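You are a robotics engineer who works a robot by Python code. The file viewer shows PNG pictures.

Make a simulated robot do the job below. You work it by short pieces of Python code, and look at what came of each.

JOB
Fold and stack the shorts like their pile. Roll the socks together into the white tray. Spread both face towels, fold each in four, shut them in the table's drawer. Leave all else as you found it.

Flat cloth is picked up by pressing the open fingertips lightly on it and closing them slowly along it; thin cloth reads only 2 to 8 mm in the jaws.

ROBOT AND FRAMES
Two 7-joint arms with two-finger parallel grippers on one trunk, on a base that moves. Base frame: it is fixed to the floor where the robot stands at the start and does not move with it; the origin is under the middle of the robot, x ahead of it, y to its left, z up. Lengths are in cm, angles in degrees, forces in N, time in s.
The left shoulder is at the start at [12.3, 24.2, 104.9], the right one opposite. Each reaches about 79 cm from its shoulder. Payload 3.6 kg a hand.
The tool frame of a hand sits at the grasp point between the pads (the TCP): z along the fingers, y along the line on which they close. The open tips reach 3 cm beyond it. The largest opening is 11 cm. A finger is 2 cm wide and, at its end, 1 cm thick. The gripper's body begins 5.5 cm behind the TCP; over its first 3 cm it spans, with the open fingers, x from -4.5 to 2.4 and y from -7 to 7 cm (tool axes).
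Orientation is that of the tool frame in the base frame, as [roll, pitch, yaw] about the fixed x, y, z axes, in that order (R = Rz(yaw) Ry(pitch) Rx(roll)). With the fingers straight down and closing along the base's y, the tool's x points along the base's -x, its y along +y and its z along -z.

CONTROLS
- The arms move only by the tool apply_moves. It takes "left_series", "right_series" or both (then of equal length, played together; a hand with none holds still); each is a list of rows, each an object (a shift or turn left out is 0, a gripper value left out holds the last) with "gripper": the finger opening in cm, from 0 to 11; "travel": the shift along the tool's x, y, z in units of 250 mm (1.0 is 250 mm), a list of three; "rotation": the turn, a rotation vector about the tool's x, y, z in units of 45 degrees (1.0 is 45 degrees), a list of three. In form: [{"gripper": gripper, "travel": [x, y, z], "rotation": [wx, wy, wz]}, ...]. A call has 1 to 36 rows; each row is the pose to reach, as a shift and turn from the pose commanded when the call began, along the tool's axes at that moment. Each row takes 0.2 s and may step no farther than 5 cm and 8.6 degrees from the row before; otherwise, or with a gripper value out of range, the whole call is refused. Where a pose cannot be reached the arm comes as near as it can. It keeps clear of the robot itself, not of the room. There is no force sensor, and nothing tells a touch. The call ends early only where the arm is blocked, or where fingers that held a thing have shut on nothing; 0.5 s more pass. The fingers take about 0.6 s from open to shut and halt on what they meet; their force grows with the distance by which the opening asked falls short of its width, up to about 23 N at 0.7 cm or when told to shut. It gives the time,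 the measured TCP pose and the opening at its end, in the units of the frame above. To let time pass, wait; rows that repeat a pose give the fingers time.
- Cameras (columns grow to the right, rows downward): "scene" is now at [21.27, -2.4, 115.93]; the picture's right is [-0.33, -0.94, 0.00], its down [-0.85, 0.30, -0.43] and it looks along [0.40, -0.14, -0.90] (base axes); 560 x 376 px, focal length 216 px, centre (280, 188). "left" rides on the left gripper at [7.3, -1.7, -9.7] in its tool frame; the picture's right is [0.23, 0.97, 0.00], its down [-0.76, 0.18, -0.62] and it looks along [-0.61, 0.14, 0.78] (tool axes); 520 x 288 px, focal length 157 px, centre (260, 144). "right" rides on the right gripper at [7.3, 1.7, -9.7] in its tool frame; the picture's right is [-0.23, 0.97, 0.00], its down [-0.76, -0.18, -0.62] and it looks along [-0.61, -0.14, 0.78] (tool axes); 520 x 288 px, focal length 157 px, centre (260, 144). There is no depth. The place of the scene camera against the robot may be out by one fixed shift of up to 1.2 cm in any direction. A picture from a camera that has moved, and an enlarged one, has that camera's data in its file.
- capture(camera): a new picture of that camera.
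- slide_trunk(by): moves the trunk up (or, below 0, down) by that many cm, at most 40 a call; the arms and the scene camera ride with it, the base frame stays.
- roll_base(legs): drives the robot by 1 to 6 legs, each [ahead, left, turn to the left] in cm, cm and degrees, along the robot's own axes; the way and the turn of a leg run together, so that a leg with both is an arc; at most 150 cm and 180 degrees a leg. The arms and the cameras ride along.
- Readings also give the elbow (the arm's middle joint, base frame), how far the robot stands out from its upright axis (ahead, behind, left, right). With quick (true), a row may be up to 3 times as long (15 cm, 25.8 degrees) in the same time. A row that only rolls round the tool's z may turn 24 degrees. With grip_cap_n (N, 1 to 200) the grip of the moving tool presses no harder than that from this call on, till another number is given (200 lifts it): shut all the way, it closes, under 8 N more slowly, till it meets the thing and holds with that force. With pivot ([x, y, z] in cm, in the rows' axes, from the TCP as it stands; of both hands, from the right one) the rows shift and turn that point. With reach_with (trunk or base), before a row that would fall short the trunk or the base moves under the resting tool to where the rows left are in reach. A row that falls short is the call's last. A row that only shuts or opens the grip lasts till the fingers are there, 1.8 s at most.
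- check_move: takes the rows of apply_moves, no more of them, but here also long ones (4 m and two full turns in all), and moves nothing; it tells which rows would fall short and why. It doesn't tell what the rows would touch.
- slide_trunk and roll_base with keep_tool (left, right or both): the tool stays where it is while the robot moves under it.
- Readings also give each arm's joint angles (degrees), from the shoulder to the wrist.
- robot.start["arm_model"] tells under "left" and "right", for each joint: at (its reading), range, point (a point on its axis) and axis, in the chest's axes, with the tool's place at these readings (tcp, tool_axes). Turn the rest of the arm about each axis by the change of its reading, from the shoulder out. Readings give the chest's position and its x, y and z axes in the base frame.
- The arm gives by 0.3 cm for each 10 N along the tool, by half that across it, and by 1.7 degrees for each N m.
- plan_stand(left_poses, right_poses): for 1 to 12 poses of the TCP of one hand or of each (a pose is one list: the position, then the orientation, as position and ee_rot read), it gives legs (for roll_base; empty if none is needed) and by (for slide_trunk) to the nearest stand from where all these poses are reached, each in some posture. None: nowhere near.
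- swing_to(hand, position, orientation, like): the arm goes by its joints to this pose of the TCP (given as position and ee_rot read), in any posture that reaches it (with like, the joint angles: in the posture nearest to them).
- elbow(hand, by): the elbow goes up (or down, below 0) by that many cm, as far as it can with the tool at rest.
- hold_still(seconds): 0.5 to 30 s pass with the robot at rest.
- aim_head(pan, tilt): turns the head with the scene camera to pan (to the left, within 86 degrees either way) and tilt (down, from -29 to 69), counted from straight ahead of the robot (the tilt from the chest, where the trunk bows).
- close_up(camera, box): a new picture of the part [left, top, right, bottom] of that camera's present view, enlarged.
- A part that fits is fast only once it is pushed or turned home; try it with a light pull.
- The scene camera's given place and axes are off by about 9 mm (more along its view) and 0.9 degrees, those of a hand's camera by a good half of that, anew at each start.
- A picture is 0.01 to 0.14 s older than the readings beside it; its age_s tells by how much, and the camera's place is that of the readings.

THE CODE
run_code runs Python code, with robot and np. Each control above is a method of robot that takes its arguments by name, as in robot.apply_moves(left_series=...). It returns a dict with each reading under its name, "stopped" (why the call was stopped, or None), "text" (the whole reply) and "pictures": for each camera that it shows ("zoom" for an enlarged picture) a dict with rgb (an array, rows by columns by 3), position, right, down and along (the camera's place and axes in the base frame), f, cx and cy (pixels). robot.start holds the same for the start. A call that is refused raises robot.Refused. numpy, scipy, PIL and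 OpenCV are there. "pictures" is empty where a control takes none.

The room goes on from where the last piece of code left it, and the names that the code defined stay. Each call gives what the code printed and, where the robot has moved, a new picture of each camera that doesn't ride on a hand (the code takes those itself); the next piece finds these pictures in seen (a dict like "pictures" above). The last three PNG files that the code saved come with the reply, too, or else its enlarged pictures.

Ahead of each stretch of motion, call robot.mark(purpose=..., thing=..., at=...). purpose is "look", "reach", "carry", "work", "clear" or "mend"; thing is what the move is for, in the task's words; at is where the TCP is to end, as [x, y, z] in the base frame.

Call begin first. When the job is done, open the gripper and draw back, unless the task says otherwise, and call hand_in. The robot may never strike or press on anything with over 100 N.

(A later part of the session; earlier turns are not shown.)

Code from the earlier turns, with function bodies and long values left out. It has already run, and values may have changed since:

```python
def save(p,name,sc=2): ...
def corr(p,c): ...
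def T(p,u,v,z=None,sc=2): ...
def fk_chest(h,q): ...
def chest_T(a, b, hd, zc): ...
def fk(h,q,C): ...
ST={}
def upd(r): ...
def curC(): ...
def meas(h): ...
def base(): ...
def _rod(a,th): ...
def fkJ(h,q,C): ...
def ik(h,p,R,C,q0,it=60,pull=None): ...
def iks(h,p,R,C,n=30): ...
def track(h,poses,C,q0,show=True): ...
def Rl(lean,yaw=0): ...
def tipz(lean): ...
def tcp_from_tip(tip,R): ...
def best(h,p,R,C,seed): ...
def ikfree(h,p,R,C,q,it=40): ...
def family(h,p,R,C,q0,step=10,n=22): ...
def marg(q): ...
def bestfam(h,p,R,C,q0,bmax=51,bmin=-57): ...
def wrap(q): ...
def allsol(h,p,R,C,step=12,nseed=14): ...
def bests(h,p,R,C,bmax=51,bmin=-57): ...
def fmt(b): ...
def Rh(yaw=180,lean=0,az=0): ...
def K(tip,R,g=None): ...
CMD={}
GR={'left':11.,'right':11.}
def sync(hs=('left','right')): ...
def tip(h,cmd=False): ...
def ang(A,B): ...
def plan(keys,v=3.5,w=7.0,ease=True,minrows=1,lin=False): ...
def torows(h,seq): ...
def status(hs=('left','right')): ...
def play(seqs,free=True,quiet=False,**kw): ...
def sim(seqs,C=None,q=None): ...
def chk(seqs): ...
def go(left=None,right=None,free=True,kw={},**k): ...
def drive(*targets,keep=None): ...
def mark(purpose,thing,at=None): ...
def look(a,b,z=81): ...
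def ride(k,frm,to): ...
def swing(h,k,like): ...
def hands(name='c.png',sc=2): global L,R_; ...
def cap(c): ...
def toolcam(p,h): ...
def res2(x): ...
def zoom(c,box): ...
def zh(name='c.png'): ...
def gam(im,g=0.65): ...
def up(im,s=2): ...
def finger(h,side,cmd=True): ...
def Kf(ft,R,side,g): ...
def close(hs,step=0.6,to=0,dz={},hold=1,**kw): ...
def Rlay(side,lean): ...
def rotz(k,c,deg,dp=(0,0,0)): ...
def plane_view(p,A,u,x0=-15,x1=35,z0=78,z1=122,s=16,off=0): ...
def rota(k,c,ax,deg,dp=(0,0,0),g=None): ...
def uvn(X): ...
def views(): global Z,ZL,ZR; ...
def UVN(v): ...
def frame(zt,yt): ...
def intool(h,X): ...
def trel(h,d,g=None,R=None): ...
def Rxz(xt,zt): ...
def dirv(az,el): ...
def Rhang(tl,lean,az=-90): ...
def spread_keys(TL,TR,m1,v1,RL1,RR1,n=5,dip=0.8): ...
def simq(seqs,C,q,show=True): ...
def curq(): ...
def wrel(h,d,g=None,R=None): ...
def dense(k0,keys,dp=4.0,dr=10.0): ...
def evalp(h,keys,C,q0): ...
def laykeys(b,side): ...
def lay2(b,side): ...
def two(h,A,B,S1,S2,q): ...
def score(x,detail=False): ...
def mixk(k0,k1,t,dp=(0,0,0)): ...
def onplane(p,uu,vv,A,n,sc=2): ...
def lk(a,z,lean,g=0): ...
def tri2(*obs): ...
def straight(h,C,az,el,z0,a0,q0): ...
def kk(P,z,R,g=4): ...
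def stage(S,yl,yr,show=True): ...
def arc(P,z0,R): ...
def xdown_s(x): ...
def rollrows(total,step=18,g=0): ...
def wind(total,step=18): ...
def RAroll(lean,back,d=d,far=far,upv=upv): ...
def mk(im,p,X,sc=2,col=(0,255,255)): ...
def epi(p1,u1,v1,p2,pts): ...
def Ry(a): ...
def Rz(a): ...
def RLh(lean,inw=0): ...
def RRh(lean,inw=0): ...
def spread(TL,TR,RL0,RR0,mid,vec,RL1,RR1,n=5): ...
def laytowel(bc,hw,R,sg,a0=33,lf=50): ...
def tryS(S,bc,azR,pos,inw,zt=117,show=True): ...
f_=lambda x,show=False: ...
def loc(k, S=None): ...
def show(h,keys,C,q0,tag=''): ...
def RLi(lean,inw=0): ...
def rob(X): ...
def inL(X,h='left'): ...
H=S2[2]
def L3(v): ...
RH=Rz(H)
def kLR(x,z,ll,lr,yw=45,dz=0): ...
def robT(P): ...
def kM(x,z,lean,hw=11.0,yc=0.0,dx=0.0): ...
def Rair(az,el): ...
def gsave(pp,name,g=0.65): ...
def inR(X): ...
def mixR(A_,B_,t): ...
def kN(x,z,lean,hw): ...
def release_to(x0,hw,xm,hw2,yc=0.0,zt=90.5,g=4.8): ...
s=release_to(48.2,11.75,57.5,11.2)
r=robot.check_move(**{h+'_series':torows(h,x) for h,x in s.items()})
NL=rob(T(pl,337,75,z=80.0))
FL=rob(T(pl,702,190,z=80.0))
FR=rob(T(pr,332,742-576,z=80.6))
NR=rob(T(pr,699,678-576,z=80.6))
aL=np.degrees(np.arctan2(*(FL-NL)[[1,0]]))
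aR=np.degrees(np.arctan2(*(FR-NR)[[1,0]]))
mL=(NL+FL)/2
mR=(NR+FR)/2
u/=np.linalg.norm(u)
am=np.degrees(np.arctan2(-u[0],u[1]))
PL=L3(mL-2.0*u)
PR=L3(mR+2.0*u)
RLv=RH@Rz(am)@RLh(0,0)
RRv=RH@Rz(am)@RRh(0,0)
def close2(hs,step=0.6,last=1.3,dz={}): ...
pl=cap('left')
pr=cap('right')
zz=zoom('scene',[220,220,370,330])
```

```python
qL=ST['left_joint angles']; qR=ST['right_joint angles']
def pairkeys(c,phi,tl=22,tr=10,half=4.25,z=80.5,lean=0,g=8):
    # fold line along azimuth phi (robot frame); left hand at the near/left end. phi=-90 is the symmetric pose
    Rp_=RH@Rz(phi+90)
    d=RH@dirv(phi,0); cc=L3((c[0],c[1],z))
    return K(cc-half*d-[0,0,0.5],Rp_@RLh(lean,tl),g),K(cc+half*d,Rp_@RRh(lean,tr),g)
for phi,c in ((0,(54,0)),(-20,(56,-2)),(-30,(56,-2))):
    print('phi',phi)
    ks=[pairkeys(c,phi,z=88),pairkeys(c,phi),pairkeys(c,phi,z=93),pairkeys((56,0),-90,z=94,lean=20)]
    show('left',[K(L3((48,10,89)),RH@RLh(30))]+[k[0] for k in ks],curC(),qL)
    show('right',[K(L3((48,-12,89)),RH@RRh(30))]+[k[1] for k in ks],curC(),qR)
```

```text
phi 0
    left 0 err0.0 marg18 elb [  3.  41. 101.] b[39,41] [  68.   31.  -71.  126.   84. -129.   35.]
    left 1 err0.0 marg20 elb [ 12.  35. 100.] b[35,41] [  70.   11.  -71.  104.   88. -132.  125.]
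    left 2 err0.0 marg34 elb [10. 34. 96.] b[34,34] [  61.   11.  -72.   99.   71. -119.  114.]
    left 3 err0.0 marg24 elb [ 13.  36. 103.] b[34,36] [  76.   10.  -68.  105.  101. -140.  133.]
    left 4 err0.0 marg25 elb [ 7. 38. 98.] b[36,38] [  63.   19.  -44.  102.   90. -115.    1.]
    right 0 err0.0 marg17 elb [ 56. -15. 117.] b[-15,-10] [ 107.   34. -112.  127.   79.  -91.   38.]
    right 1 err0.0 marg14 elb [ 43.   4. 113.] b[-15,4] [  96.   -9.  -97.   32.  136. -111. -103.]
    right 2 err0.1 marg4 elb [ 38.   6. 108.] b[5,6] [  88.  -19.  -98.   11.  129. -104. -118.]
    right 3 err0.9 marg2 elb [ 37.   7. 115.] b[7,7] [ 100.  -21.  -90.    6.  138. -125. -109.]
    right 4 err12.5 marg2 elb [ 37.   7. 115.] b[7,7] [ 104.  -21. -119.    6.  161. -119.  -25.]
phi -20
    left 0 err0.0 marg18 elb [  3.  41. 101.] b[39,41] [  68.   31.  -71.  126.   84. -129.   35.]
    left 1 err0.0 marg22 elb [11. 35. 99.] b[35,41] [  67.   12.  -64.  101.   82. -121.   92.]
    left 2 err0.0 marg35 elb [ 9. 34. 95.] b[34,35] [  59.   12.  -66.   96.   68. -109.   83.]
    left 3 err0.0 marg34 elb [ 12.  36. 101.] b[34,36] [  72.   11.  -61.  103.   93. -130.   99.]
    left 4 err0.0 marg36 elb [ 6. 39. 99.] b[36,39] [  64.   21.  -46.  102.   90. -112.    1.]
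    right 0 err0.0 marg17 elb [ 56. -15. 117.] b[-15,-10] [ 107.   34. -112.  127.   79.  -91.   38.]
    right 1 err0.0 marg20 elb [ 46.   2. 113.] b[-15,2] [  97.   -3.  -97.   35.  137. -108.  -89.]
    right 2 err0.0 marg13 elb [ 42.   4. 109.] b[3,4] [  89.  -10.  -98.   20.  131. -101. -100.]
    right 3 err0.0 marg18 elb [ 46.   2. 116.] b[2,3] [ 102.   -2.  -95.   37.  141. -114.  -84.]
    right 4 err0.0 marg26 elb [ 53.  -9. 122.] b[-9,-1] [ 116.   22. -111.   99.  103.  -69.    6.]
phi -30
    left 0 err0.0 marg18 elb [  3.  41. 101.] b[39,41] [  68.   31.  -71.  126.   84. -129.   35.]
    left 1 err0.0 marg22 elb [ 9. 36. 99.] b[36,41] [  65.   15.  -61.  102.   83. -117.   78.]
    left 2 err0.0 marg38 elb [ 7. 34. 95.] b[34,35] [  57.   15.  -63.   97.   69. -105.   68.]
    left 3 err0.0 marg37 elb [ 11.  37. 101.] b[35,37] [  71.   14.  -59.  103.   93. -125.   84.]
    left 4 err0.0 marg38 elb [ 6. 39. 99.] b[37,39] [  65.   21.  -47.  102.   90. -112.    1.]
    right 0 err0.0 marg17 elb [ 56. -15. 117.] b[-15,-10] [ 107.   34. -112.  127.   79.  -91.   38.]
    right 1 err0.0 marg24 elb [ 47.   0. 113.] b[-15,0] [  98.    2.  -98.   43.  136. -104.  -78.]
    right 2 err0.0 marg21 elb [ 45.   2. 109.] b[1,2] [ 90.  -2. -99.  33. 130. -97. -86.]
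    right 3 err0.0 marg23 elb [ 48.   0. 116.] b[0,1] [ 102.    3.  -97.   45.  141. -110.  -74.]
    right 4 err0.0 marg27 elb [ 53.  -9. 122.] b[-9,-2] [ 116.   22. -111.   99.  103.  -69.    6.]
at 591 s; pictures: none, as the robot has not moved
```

```python
def pairM(c,z,lean,phi,hw=11.2):
    Rp_=RH@Rz(phi); cc=L3((c[0],c[1],z)); u=Rp_@np.array([0,1.,0])
    return K(cc+hw*u-[0,0,0.6],Rp_@RLh(lean,0),0),K(cc-hw*u,Rp_@RRh(lean,0),0)
phi=-10; d=dirv(phi,0)[:2]; cE=np.array([50.0,-0.5])
upk=[pairM((59,-0.4),87,4,am),pairM(cE+12.8*d,94.5,24,phi)]
s1=plan(dict(left=[k[0] for k in upk],right=[k[1] for k in upk]),v=2.2,w=6)
path=[(13.6,93.6),(13.7,92.6),(11.1,91.6),(7.9,90.5),(5.3,88.6),(3.3,86.2),(1.7,84.0),(0.6,82.9),(0,82.6)]
n=len(path); s2=dict(left=[],right=[])
for i,(x,z_) in enumerate(path):
    a_,b_=pairM(cE+x*d,z_,24+26*(i+1)/n,phi,11.25); s2['left'].append(a_); s2['right'].append(b_)
sall={h:s1[h]+s2[h] for h in s1}; sim(sall); chk(sall)
c=cE+4.3*d
ks=[pairkeys(c+0.75*d,phi,34,0,3.85,z=88),pairkeys(c+0.75*d,phi,34,0,3.85),pairkeys(c,phi,34,0,3.85,z=93),pairkeys((56,0),-90,34,0,3.85,z=94,lean=20)]
show('left',[K(L3((48,10,89)),RH@RLh(30))]+[k[0] for k in ks],curC(),qL)
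show('right',[K(L3((46,-12,89)),RH@RRh(30))]+[k[1] for k in ks],curC(),qR);
```

```text
left 0 [40. 39. 84.] [  72.   13.  -61.   64.   94. -117.  -12.] err0.0 elb [ 11.  37. 102.]
   left 2 [40. 39. 87.] [  74.   15.  -61.   70.   98. -121.   -6.] err0.0 elb [ 11.  38. 103.]
   left 5 [42. 39. 93.] [  77.   18.  -59.   80.   94. -120.   -5.] err0.0 elb [ 10.  39. 104.]
   left 8 [45. 40. 97.] [  78.   16.  -57.   81.   84. -113.  -12.] err0.0 elb [ 11.  39. 105.]
   left 11 [43. 38. 94.] [  70.   22.  -59.   94.   71. -105.  -10.] err0.0 elb [  7.  39. 101.]
   left 14 [36. 34. 88.] [ 56.  32. -63. 116.  51. -99.  -1.] err0.0 elb [-0. 39. 97.]
   left 17 [33. 32. 84.] [ 46.  37. -69. 121.  29. -90.   3.] err0.0 elb [-5. 38. 94.]
   left max elbow b 40 min 37, minz 94 maxerr 0.0 minmarg 23
   right 0 [54. 21. 84.] [  93.   18. -102.   69.  114.  -89.   -9.] err0.0 elb [ 52.  -7. 111.]
   right 2 [54. 21. 88.] [  98.   20. -101.   74.  116.  -91.   -5.] err0.0 elb [ 53.  -8. 113.]
   right 5 [55. 21. 94.] [ 105.   25. -103.   86.  109.  -89.    6.] err0.0 elb [ 54. -10. 117.]
   right 8 [57. 20. 97.] [ 110.   28. -104.   94.  100.  -89.   15.] err0.0 elb [ 55. -12. 119.]
   right 11 [55. 19. 94.] [ 107.   30. -108.  104.   84.  -87.   28.] err0.0 elb [ 55. -13. 118.]
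   right 14 [48. 15. 88.] [ 102.   27. -117.  121.   68. -100.   58.] err0.0 elb [ 55. -11. 115.]
   right 17 [45. 13. 85.] [  94.   21. -124.  124.   60. -115.   77.] err0.0 elb [ 53.  -9. 110.]
   right max elbow b -7 min -13, minz 110 maxerr 0.0 minmarg 20
every row is in reach
    left 0 err0.0 marg18 elb [  3.  41. 101.] b[39,41] [  68.   31.  -71.  126.   84. -129.   35.]
    left 1 err0.0 marg20 elb [ 9. 33. 95.] b[33,41] [  58.   11.  -64.  110.   65. -125.  105.]
    left 2 err0.0 marg36 elb [ 7. 33. 93.] b[33,33] [  54.   13.  -70.  104.   50. -108.   98.]
    left 3 err0.0 marg24 elb [11. 33. 96.] b[33,33] [  61.    9.  -59.  114.   77. -140.  113.]
    left 4 err0.0 marg28 elb [  3.  40. 100.] b[34,40] [ 64.  28. -49. 102.  92. -91. -13.]
    right 0 err0.0 marg13 elb [ 56. -15. 117.] b[-15,-10] [ 108.   34. -113.  131.   79.  -93.   43.]
    right 1 err0.0 marg18 elb [ 48.  -0. 114.] b[-14,-0] [  99.    3. -100.   57.  124.  -98.  -87.]
    right 2 err0.0 marg24 elb [ 47.   1. 110.] b[0,1] [  91.    1. -101.   51.  117.  -90.  -92.]
    right 3 err0.0 marg25 elb [ 48.  -1. 117.] b[-1,0] [ 105.    5.  -99.   61.  130. -103.  -82.]
    right 4 err0.0 marg30 elb [ 51.  -6. 124.] b[-6,-2] [ 119.   14. -115.   94.  109.  -76.   13.]
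at 591 s; pictures: scene
```

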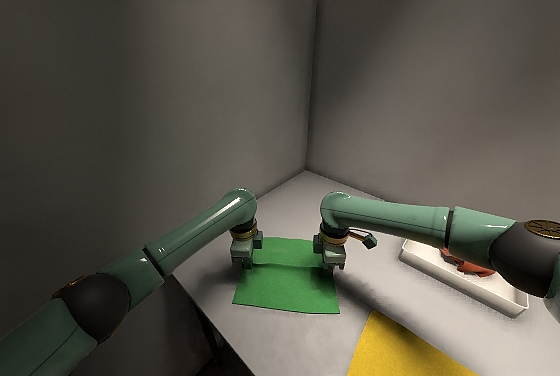

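```python
mark('work','green face towel',L3((61,-2.5,97)))
play(s1)
hands('h.png')
zz=zoom('scene',[220,200,370,305]); save(zz,'z.png',2)
```

```text
rows 9 t 593.6
  left tip [45.94 40.3  93.87] d [ 0.05  0.11 -0.03] dR0.3 w 0.41 elb [ 11.  39. 105.] q [79, 16, -58, 81, 84, -113, -12]
  right tip [57.6  21.14 94.5 ] d [ 0.03  0.1  -0.  ] dR0.3 w 0.44 elb [ 55. -12. 119.] q [110, 28, -104, 94, 100, -88, 15]
at 594 s; pictures: scene, h.png, z.png
```

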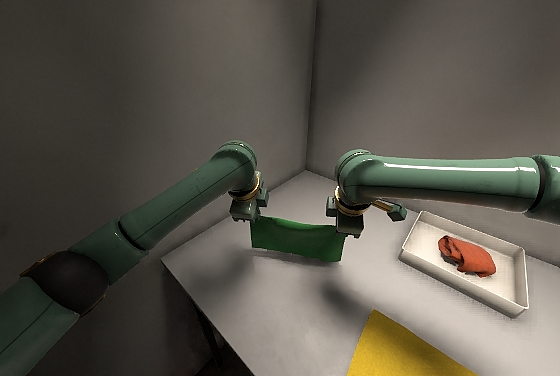

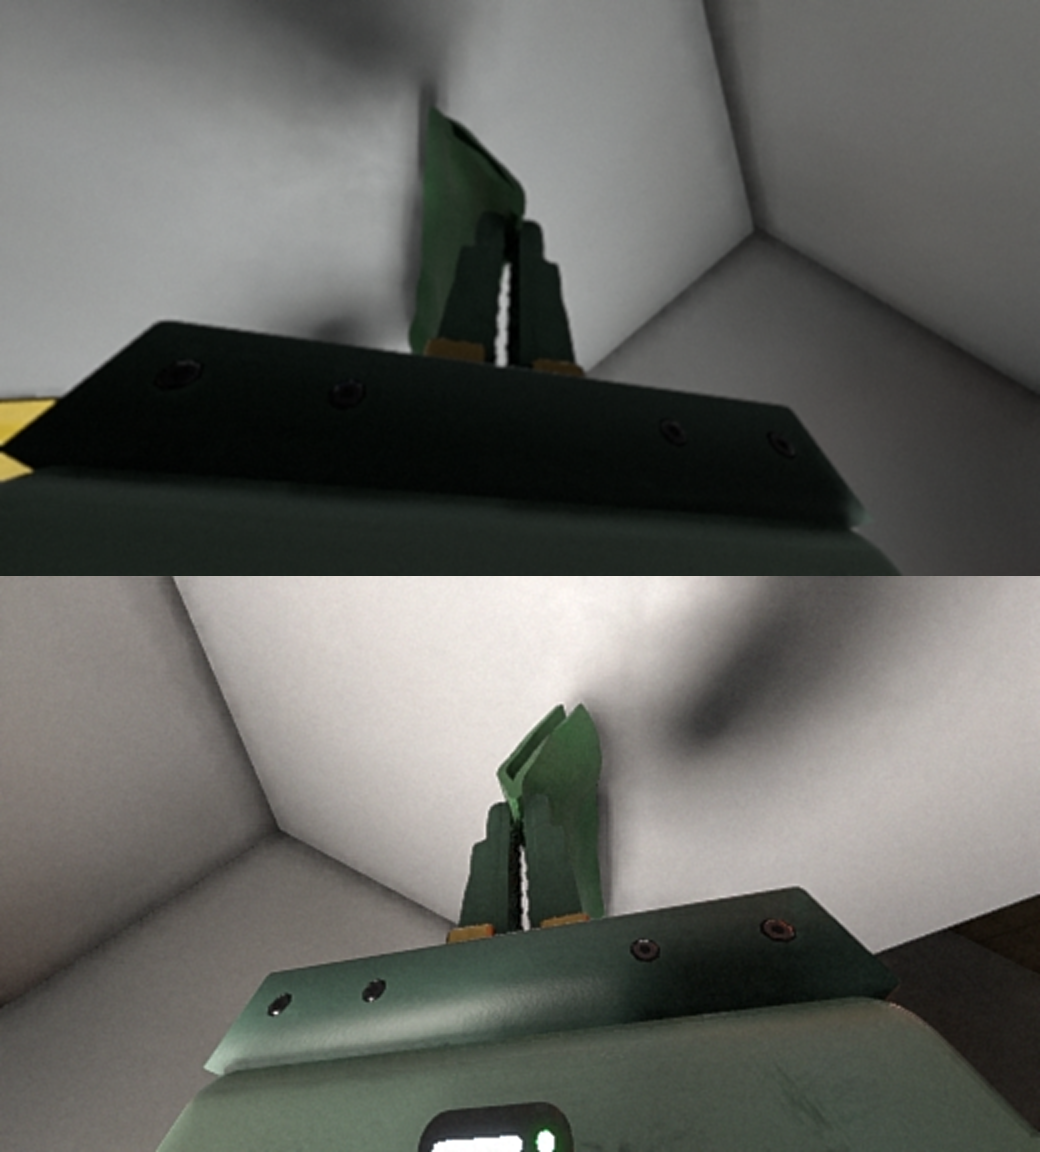

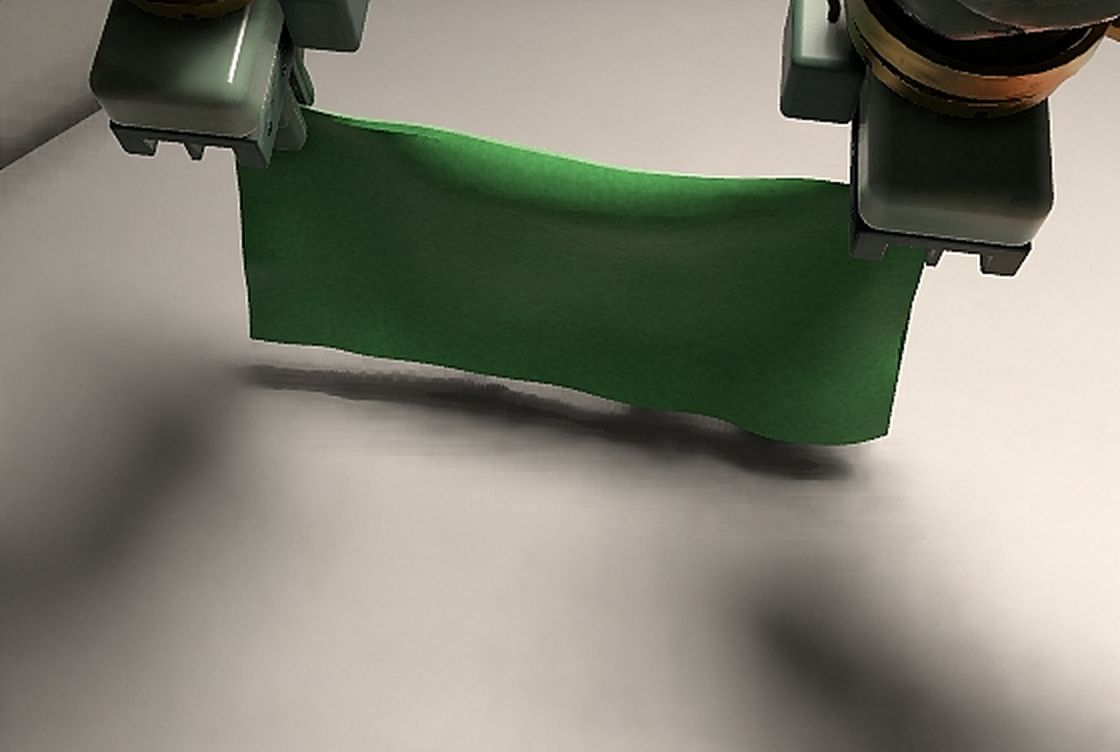

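```python
mark('work','green face towel',L3((48,0,84.4)))
play(s2)
hands('h.png')
zz=zoom('scene',[220,225,370,330]); save(zz,'z.png',2)
```

```text
rows 9 t 596.4
  left tip [34.86 33.46 81.93] d [-0.11 -0.07 -0.07] dR0.4 w 0.41 elb [-5. 38. 94.] q [46, 37, -68, 122, 28, -90, 2]
  right tip [46.71 14.39 82.49] d [ 0.02  0.06 -0.12] dR0.2 w 0.44 elb [ 53.  -9. 110.] q [94, 21, -124, 124, 60, -116, 77]
at 596 s; pictures: scene, h.png, z.png
```

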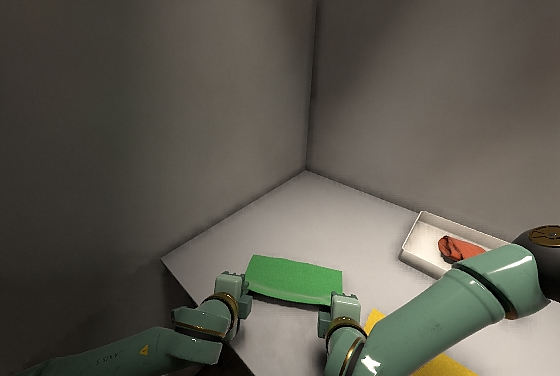

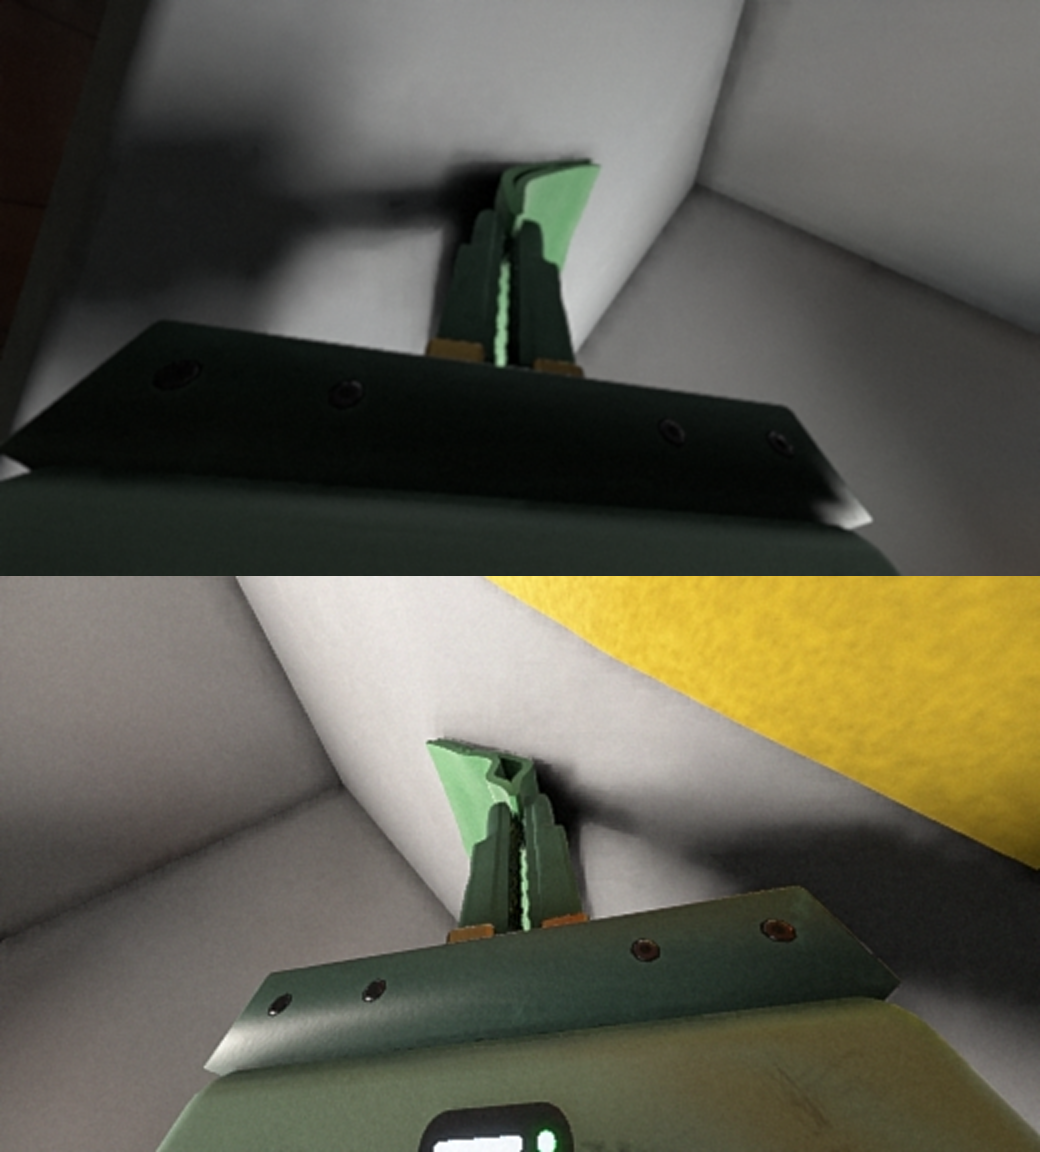

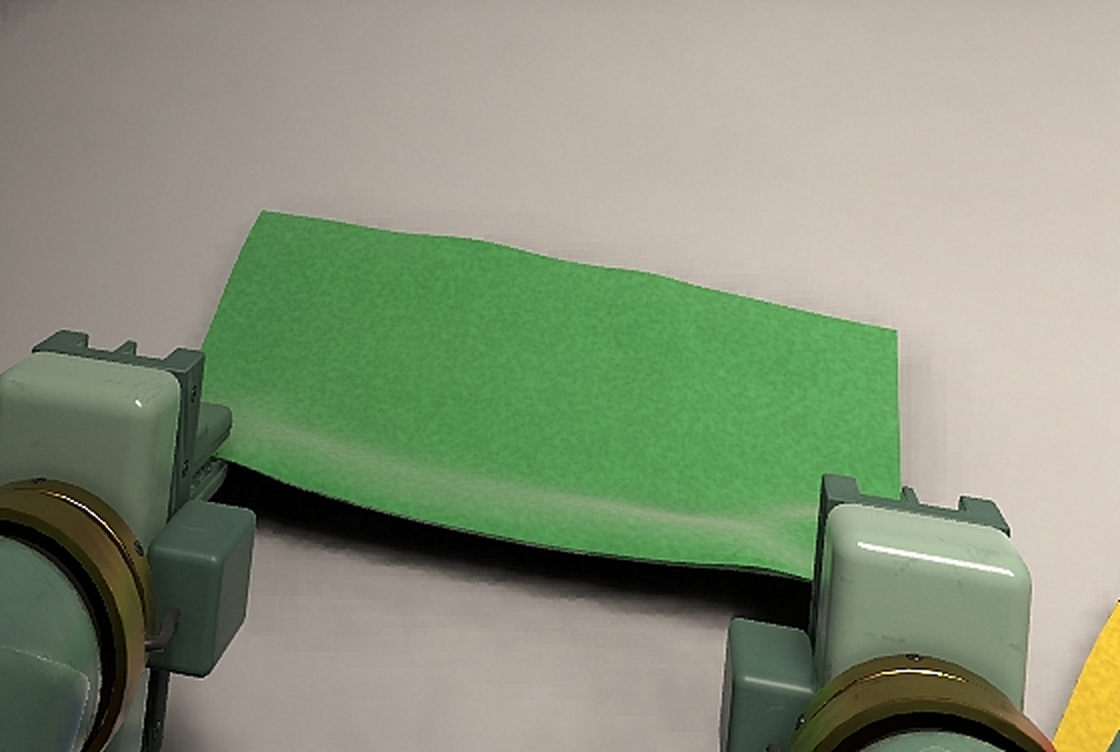

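```python
def handpts(k):
    P=[np.array([x,y,z]) for x in (-4.5,2.4) for y in (-7,0,7) for z in (-5.5,-8.5,-12)]+[np.array([7.3+2,0,-9.7]),np.array([0,0,3.])]+[np.array([5*np.cos(a),5*np.sin(a),z]) for a in np.arange(0,6.28,1.57) for z in (-15,-20)]+[np.array([x,y,z]) for x in (-1,1) for y in (-5,5) for z in (3,-2)]
    return k[0]+np.array(P)@k[1].T
def mind(s): 
    return min(np.linalg.norm(handpts(a_)[:,None]-handpts(b_)[None],axis=2).min() for a_,b_ in zip(s['left'],s['right']))
def to_second(cE,phi,hw=11.25):
    d=dirv(phi,0)[:2]; u=np.array([-d[1],d[0]]); Rp_=RH@Rz(phi); c=cE+4.3*d
    def P(f,l,z): q=cE+f*d+l*u; return L3((q[0],q[1],z))
    kE=pairkeys(c+0.3*d,phi,34,0,5.2,z=87.5)
    RLa=Rp_@RLh(48); RRa=Rp_@RRh(48)
    kl=[K(P(-3.3,hw+0.4,82.6),RLa,2.4),K(P(-3,hw,87.5),mixR(RLa,kE[0][1],0.2),3.5),K(P(-2,6,89),mixR(RLa,kE[0][1],0.65),6),kE[0]]
    kr=[K(P(-3.3,-hw-0.4,83.2),RRa,2.4),K(P(-0.5,-hw-0.5,88.5),mixR(RRa,kE[1][1],0.25),3.5),K(P(7.5,-7.5,90),mixR(RRa,kE[1][1],0.7),6),kE[1]]
    s={h:[(CMD[h][0],CMD[h][1],gg) for gg in (1.4,2.3)] for h in ('left','right')}
    s2=plan(dict(left=kl,right=kr),v=[1.7,3,3.5,3],w=8)
    for h in s: s[h]+=[(x[0],x[1],max(2.3,x[2])) for x in s2[h]]
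    return s
s=to_second(cE,phi); sim(s); chk(s); print(len(s['left']),mind(s))
```

```text
left 0 [33. 32. 84.] [ 46.  37. -68. 121.  28. -89.   2.] err0.0 elb [-5. 38. 94.]
   left 3 [31. 31. 84.] [ 43.  39. -68. 126.  29. -93.   4.] err0.0 elb [-7. 38. 94.]
   left 6 [30. 31. 88.] [  42.   35.  -60.  131.   41. -108.   15.] err0.0 elb [-5. 37. 93.]
   left 9 [31. 30. 90.] [  40.   26.  -51.  131.   50. -122.   33.] err0.0 elb [-2. 34. 91.]
   left 12 [34. 28. 91.] [  37.   12.  -45.  127.   52. -135.   51.] err0.0 elb [ 2. 29. 88.]
   left 15 [36. 25. 91.] [  34.    0.  -41.  120.   47. -138.   67.] err0.0 elb [ 5. 23. 87.]
   left 18 [39. 23. 89.] [  32.   -6.  -41.  113.   41. -133.   78.] err0.0 elb [ 7. 20. 87.]
   left max elbow b 38 min 20, minz 87 maxerr 0.0 minmarg 12
   right 0 [45. 13. 84.] [  94.   21. -124.  123.   60. -115.   77.] err0.0 elb [ 53.  -9. 110.]
   right 3 [43. 12. 85.] [  93.   21. -124.  128.   64. -121.   82.] err0.0 elb [ 53.  -9. 110.]
   right 6 [44. 12. 89.] [ 104.   28. -121.  133.   64. -102.   54.] err0.0 elb [ 55. -12. 116.]
   right 9 [47. 14. 92.] [ 113.   34. -119.  125.   74.  -76.    7.] err0.0 elb [ 56. -16. 120.]
   right 12 [50. 19. 93.] [ 114.   29. -116.  104.   98.  -67.  -40.] err0.0 elb [ 55. -13. 121.]
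   right 15 [50. 24. 92.] [ 109.   16. -112.   80.  120.  -78.  -73.] err0.0 elb [ 52.  -6. 119.]
   right 18 [49. 29. 91.] [ 103.    1. -109.   53.  131.  -91.  -93.] err0.0 elb [ 47.   1. 116.]
   right max elbow b 1 min -16, minz 110 maxerr 0.0 minmarg 11
every row is in reach
19 6.945342276187063
at 596 s; pictures: scene
```

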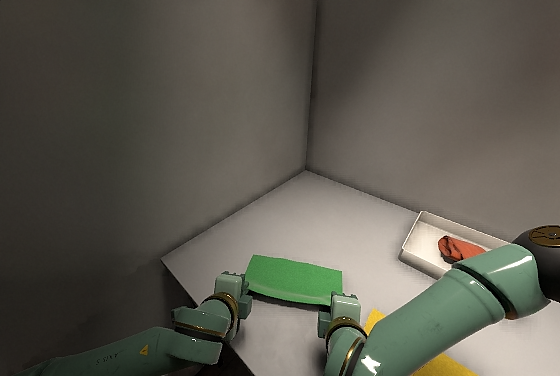

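```python
mark('reach','green face towel',L3((54,-1.2,90)))
play(s)
hands('h.png')
zz=zoom('scene',[220,215,380,335]); save(zz,'z.png',2)
```

```text
rows 19 t 606.0
  left tip [40.42 23.66 87.05] d [0.12 0.01 0.04] dR0.4 w 7.82 elb [ 7. 20. 87.] q [32, -7, -41, 113, 40, -133, 78]
  right tip [49.22 29.   87.53] d [ 0.03 -0.05  0.03] dR0.2 w 8.13 elb [ 47.   1. 115.] q [102, 1, -107, 54, 129, -93, -91]
at 606 s; pictures: scene, h.png, z.png
```

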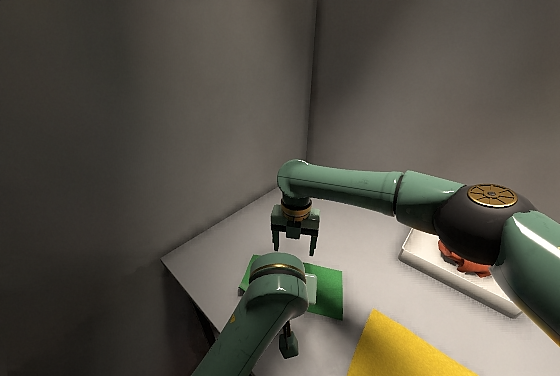

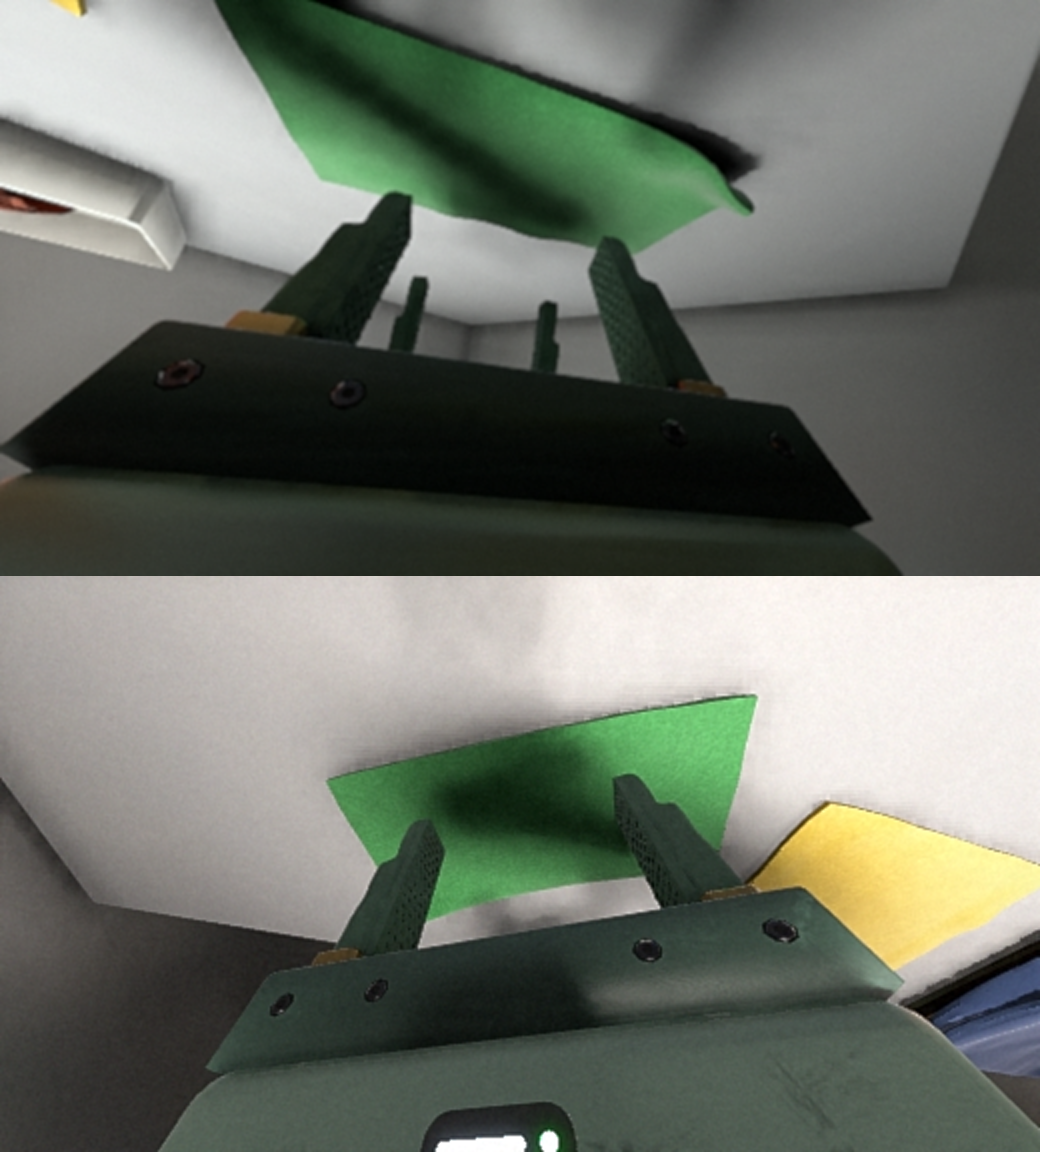

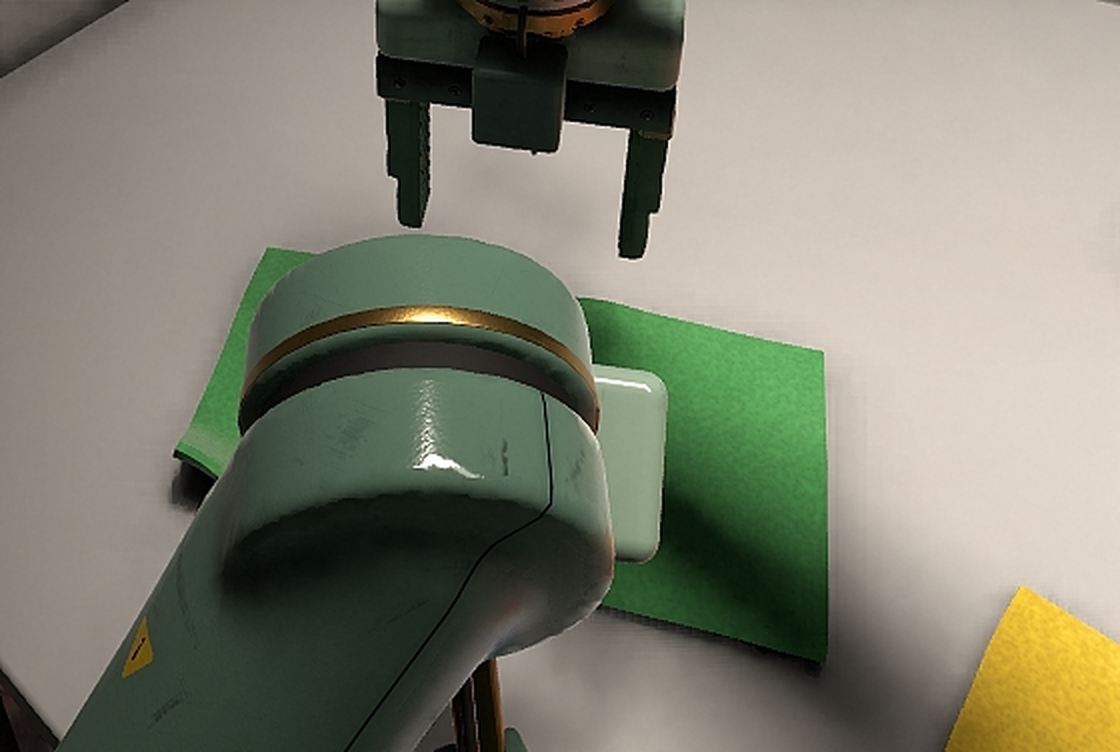

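```python
pl=cap('left'); pr=cap('right')
d3=dirv(phi,0); u3=np.array([-d3[1],d3[0],0])
def fu(X): q=rob(X); return np.array([q@d3,q@u3,q[2]]).round(2)
print('right cam',fu(T(pr,327,779-576,z=80.95)),fu(T(pr,757,695-576,z=80.95)),'tip',fu(tip('right')))
print('   crease',fu(T(pr,540,889-576,z=81.2)),'far edge mid',fu(T(pr,540,733-576,z=80.95)))
print('left cam',fu(T(pl,319,180,z=80.4)),fu(T(pl,635,255,z=80.4)),'side',fu(T(pl,215,0,z=80.6)),fu(T(pl,715,210,z=80.6)),'crease',fu(T(pl,520,72,z=80.6)),'tip',fu(tip('left')))
print('scene',[fu(T(zz,*uv,z=z_)) for uv,z_ in (((267,248),80.9),((824,352),80.9),((826,662),81),((176,452),82.5))])
```

```text
right cam [61.08 20.17 80.95] [59.73 -5.3  80.95] tip [59.13  8.13 87.53]
   crease [48.74  9.   81.2 ] far edge mid [60.61  6.62 80.95]
left cam [59.21 -4.99 80.4 ] [61.   21.24 80.4 ] side [47.23 -4.02 80.6 ] [52.3  21.82 80.6 ] crease [46.71  7.63 80.6 ] tip [48.84  8.16 87.05]
scene [array([60.54, 19.75, 80.9 ]), array([59.49, -5.76, 80.9 ]), array([46.35, -5.12, 81.  ]), array([48.95, 19.92, 82.5 ])]
at 606 s; pictures: none, as the robot has not moved
```

```python
def Pfu(f,u,z): return L3(f*d3+u*u3+np.array([0,0,z]))
ph2=phi-3; Rp2=RH@Rz(ph2+90)
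RL2=Rp2@RLh(0,34); RR2=Rp2@RRh(0,0)
kl=[K(Pfu(50.2,8.55,82.8),RL2,7.6),K(Pfu(50.4,8.55,80.55),RL2,7.6)]
kr=[K(Pfu(58.7,7.5,83.0),RR2,7.6),K(Pfu(58.6,7.5,80.7),RR2,7.6)]
s=plan(dict(left=kl,right=kr),v=[2.4,1.0]); sim(s); chk(s); print(mind(s))
```

```text
left 0 [39. 23. 88.] [  33.   -5.  -42.  112.   40. -129.   77.] err0.0 elb [ 7. 21. 87.]
   left 1 [40. 24. 87.] [  34.   -1.  -43.  110.   39. -123.   75.] err0.0 elb [ 6. 22. 87.]
   left 2 [40. 24. 85.] [  34.    1.  -45.  108.   39. -118.   73.] err0.0 elb [ 5. 23. 87.]
   left 3 [40. 24. 84.] [  34.    2.  -46.  107.   37. -114.   73.] err0.0 elb [ 5. 24. 87.]
   left 4 [40. 24. 83.] [  34.    3.  -47.  106.   37. -113.   72.] err0.0 elb [ 5. 24. 87.]
   left 5 [40. 24. 83.] [  34.    3.  -47.  106.   37. -112.   72.] err0.0 elb [ 5. 24. 87.]
   left max elbow b 24 min 21, minz 87 maxerr 0.0 minmarg 18
   right 0 [49. 29. 89.] [ 101.    2. -107.   54.  128.  -92.  -91.] err0.0 elb [ 47.   1. 115.]
   right 1 [49. 28. 87.] [  99.    2. -108.   54.  126.  -89.  -91.] err0.0 elb [ 48.   0. 114.]
   right 2 [49. 28. 86.] [  97.    2. -109.   54.  124.  -87.  -91.] err0.0 elb [ 47.   0. 113.]
   right 3 [49. 28. 85.] [  96.    1. -109.   53.  123.  -86.  -91.] err0.0 elb [ 47.   1. 112.]
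   right 4 [49. 28. 84.] [  95.    1. -109.   52.  123.  -85.  -92.] err0.0 elb [ 47.   1. 111.]
   right 5 [49. 28. 84.] [  95.    1. -109.   52.  123.  -85.  -92.] err0.0 elb [ 47.   1. 111.]
   right max elbow b 1 min 0, minz 111 maxerr 0.0 minmarg 24
every row is in reach
4.892248962552224
at 606 s; pictures: scene
```

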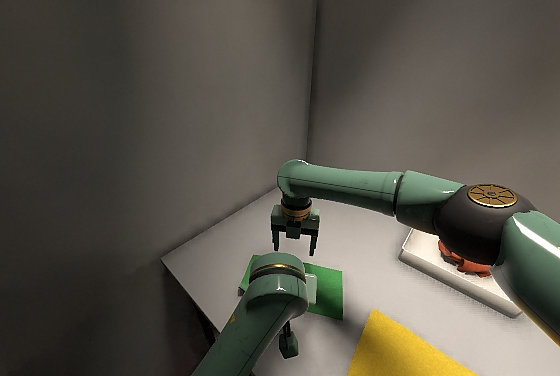

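```python
mark('reach','green face towel',Pfu(54,8,83.3))
play(s,free=False)
hands('h.png')
```

```text
rows 6 t 607.5
  left tip [41.49 24.82 80.77] d [-0.05 -0.01  0.21] dR0.3 w 7.51 elb [ 5. 24. 87.] q [34, 2, -46, 106, 36, -113, 72]
  right tip [49.08 28.22 80.99] d [-0.02  0.01  0.29] dR0.5 w 7.51 elb [ 47.   1. 112.] q [96, 1, -110, 53, 123, -84, -92]
at 608 s; pictures: scene, h.png
```

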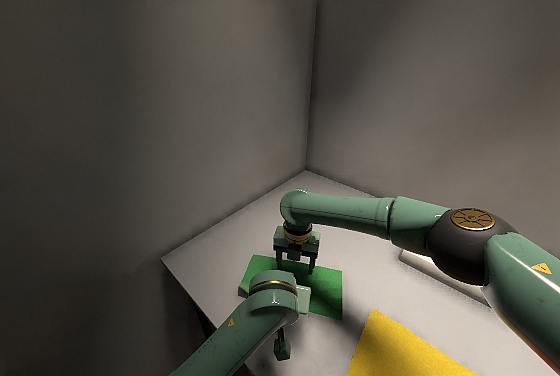

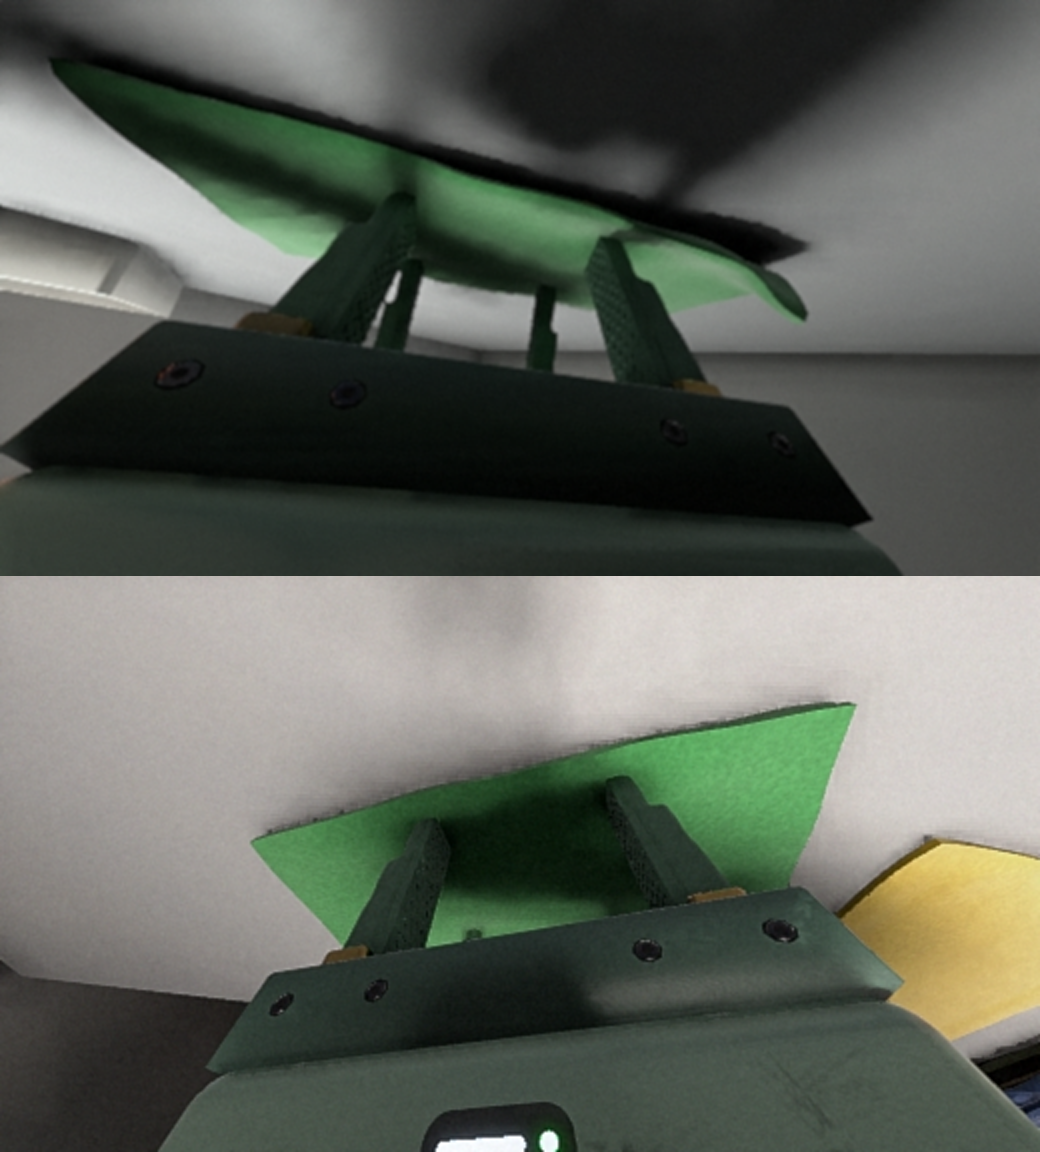

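```python
close2(['left','right'],step=0.6,last=1.6)
zl=zoom('left',[130,50,400,200]); gsave(zl,'zl.png',0.6)
zr=zoom('right',[190,50,330,150]); gsave(zr,'zr.png',0.6)
zz=zoom('scene',[220,215,380,335]); save(zz,'z.png',2)
```

```text
rows 11 t 612.7
  left tip [41.53 24.81 80.81] d [-0.02 -0.    0.25] dR0.3 w 1.09 elb [ 5. 24. 87.] q [34, 3, -46, 106, 36, -112, 72]
  right tip [48.98 28.25 81.07] d [-0.12  0.04  0.37] dR0.6 w 1.05 elb [ 47.   1. 112.] q [96, 1, -109, 53, 122, -85, -92]
at 613 s; pictures: scene, zl.png, zr.png, z.png
```

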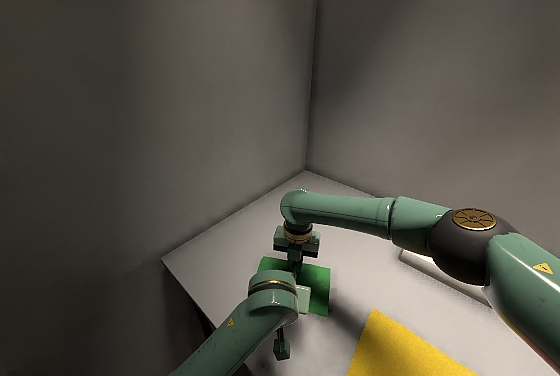

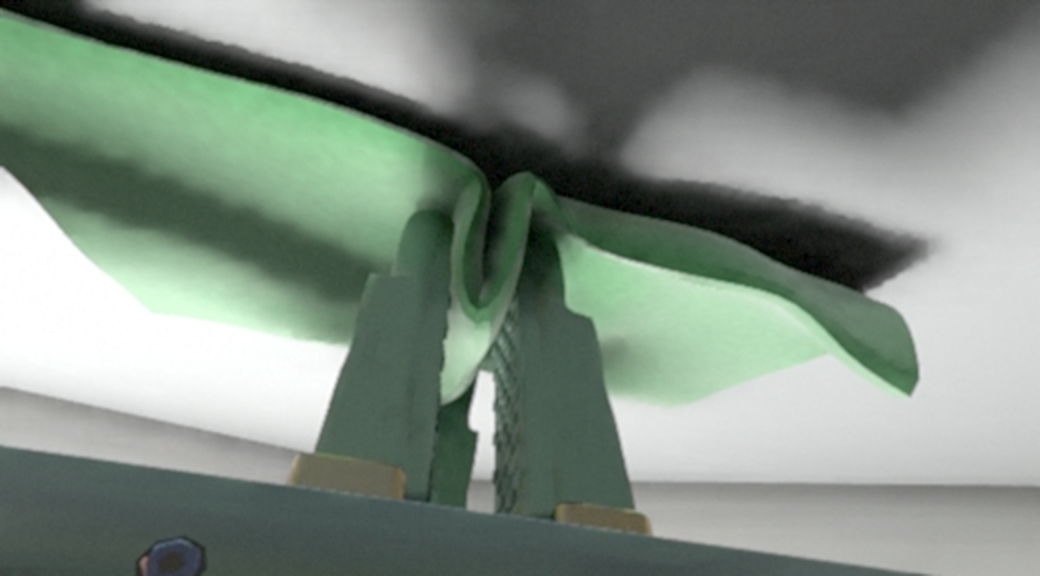

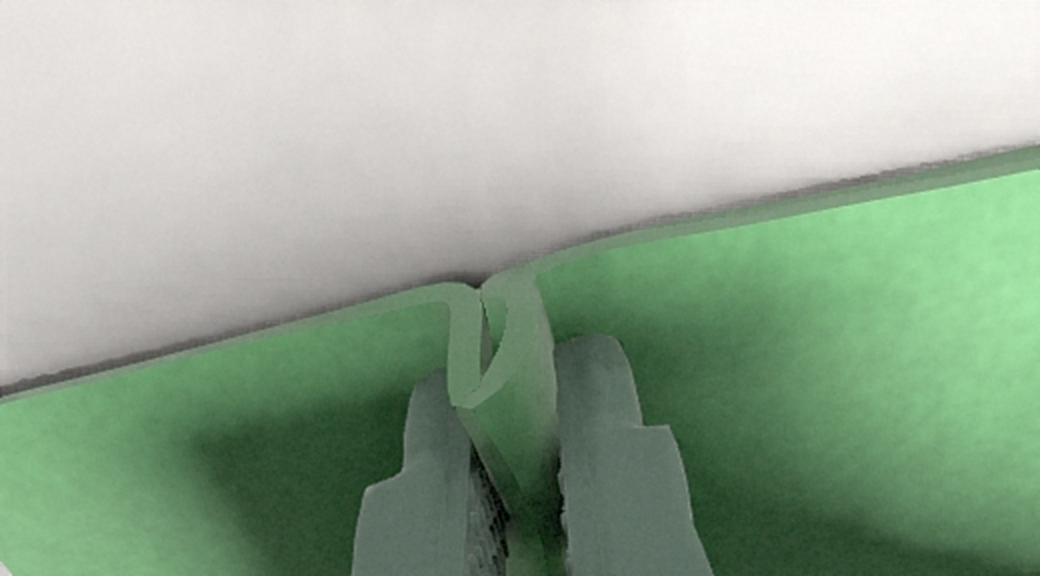

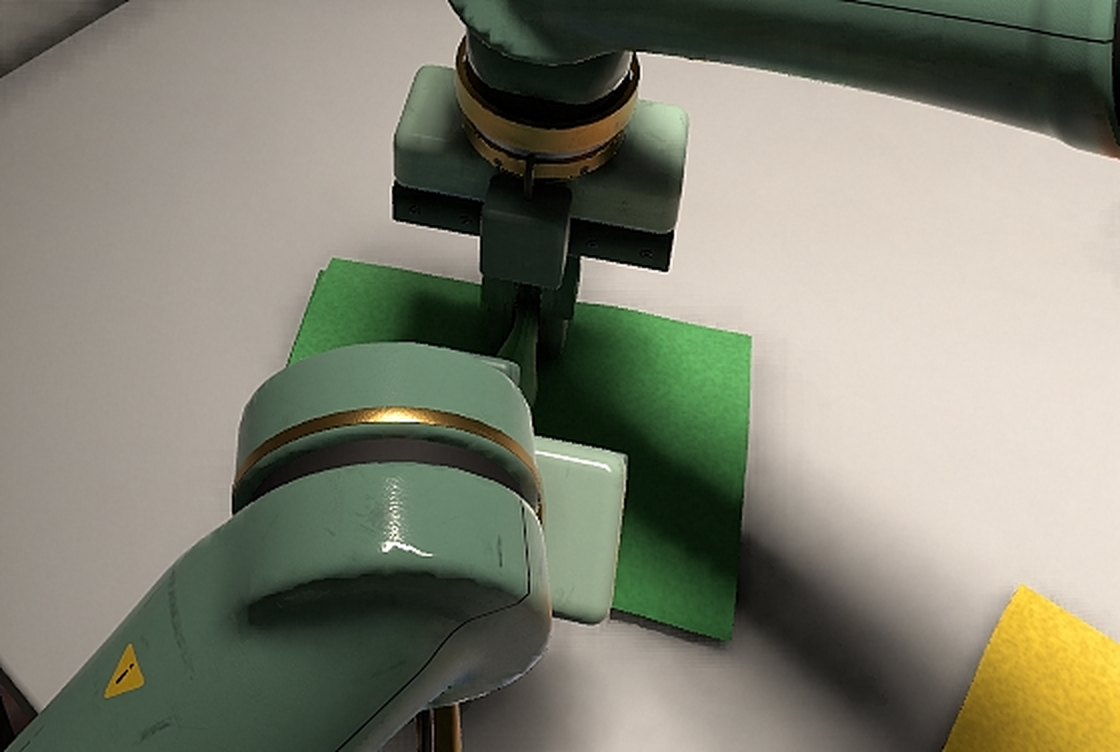

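```python
TLg=tip('left'); TRg=tip('right'); cg=(TLg+TRg)/2
# rigid pair: local frame with y along the fold line (right->left), x = lay direction (away from the robot)
def mkpair(Rp):
    c=(tip('left',True)+tip('right',True))/2 if False else (tip('left')+tip('right'))/2
    return dict(left=(Rp.T@(tip('left')-c),Rp.T@CMD['left'][1]),right=(Rp.T@(tip('right')-c),Rp.T@CMD['right'][1]))
PAIR=mkpair(Rp2); print(PAIR['left'][0],PAIR['right'][0])
def pk(c,az,lean,g=0,P=None):
    P=P or PAIR; R_=Rz(az)@Ry(lean)
    return tuple(K(np.array(c,float)+Rz(az)@P[h][0],R_@P[h][1],g) for h in ('left','right'))
az0=H+ph2+90
qL=ST['left_joint angles']; qR=ST['right_joint angles']
lift=[pk(cg+[0,0,12.5],az0,0),pk(L3((57,1,94)),H+30,10),pk(L3((58,3,94)),H-5,20)]
q1=show('left',[k[0] for k in lift],curC(),qL); q2=show('right',[k[1] for k in lift],curC(),qR)
for S3 in ((-22,8,5),(-25,12,0),(-22,4,10),(-26,6,5)):
    C3=chest_T(*S3,115.4); print(S3)
    ks=[pk((37,19,92),0,22),pk((29.5,19,86.6),0,42),pk((25.2,19,82.4),0,58),pk((20,19,83),0,58)]
    for h,i,q in (('left',0,q1),('right',1,q2)):
        e=evalp(h,[k[i] for k in ks],C3,q); print('   ',h,'err%.1f marg%.0f b[%.0f,%.0f] zmin%.0f'%(e['err'],e['marg'],e['bmin'],e['bmax'],e['zmin']),e['q'].round(0),'minJ6',round(min(x[0][5] for x in e['o'])))
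```

```text
[ 0.26  4.09 -0.13] [-0.26 -4.09  0.13]
    left 0 err0.0 marg8 elb [12. 18. 90.] b[18,23] [  38.  -15.  -33.  114.   50. -148.   77.]
    left 1 err0.0 marg13 elb [ 8. 30. 92.] b[21,30] [  47.    5.  -24.  109.   80. -131.   26.]
    left 2 err0.0 marg30 elb [ 8. 33. 94.] b[31,33] [  53.    9.  -17.   93.   94. -125.  -22.]
    right 0 err0.0 marg25 elb [ 48.  -0. 119.] b[-0,0] [ 109.    4. -106.   59.  135.  -98.  -85.]
    right 1 err0.0 marg28 elb [ 50.  -4. 123.] b[-4,-1] [ 116.   10. -114.   75.  128.  -77.  -38.]
    right 2 err0.0 marg20 elb [ 46.  -2. 127.] b[-3,-2] [ 127.    2. -127.   86.  119.  -66.   11.]
(-22, 8, 5)
    left err0.0 marg14 b[34,39] zmin84 [ -8.   4.  -1. 130.  65. -72. -94.] minJ6 -122
    right err0.0 marg1 b[-9,1] zmin116 [ 105.  -22. -134.  112.   84. -119.  105.] minJ6 -119
(-25, 12, 0)
    left err0.0 marg15 b[39,41] zmin84 [ -6.   6.  -5. 129.  55. -66. -87.] minJ6 -122
    right err0.0 marg1 b[-9,1] zmin118 [ 111.  -22. -139.  113.   74. -106.   99.] minJ6 -106
(-22, 4, 10)
    left err0.0 marg18 b[31,36] zmin84 [ -3.   4.   2. 126.  73. -80. -96.] minJ6 -121
    right err0.0 marg1 b[-9,-0] zmin115 [ 104.  -22. -133.  107.   88. -121.  105.] minJ6 -121
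(-26, 6, 5)
    left err0.0 marg21 b[33,37] zmin84 [ -0.   5.   2. 123.  69. -75. -93.] minJ6 -122
    right err0.0 marg1 b[-11,-1] zmin116 [ 107.  -22. -135.  104.   78. -108.   94.] minJ6 -108
at 613 s; pictures: none, as the robot has not moved
```

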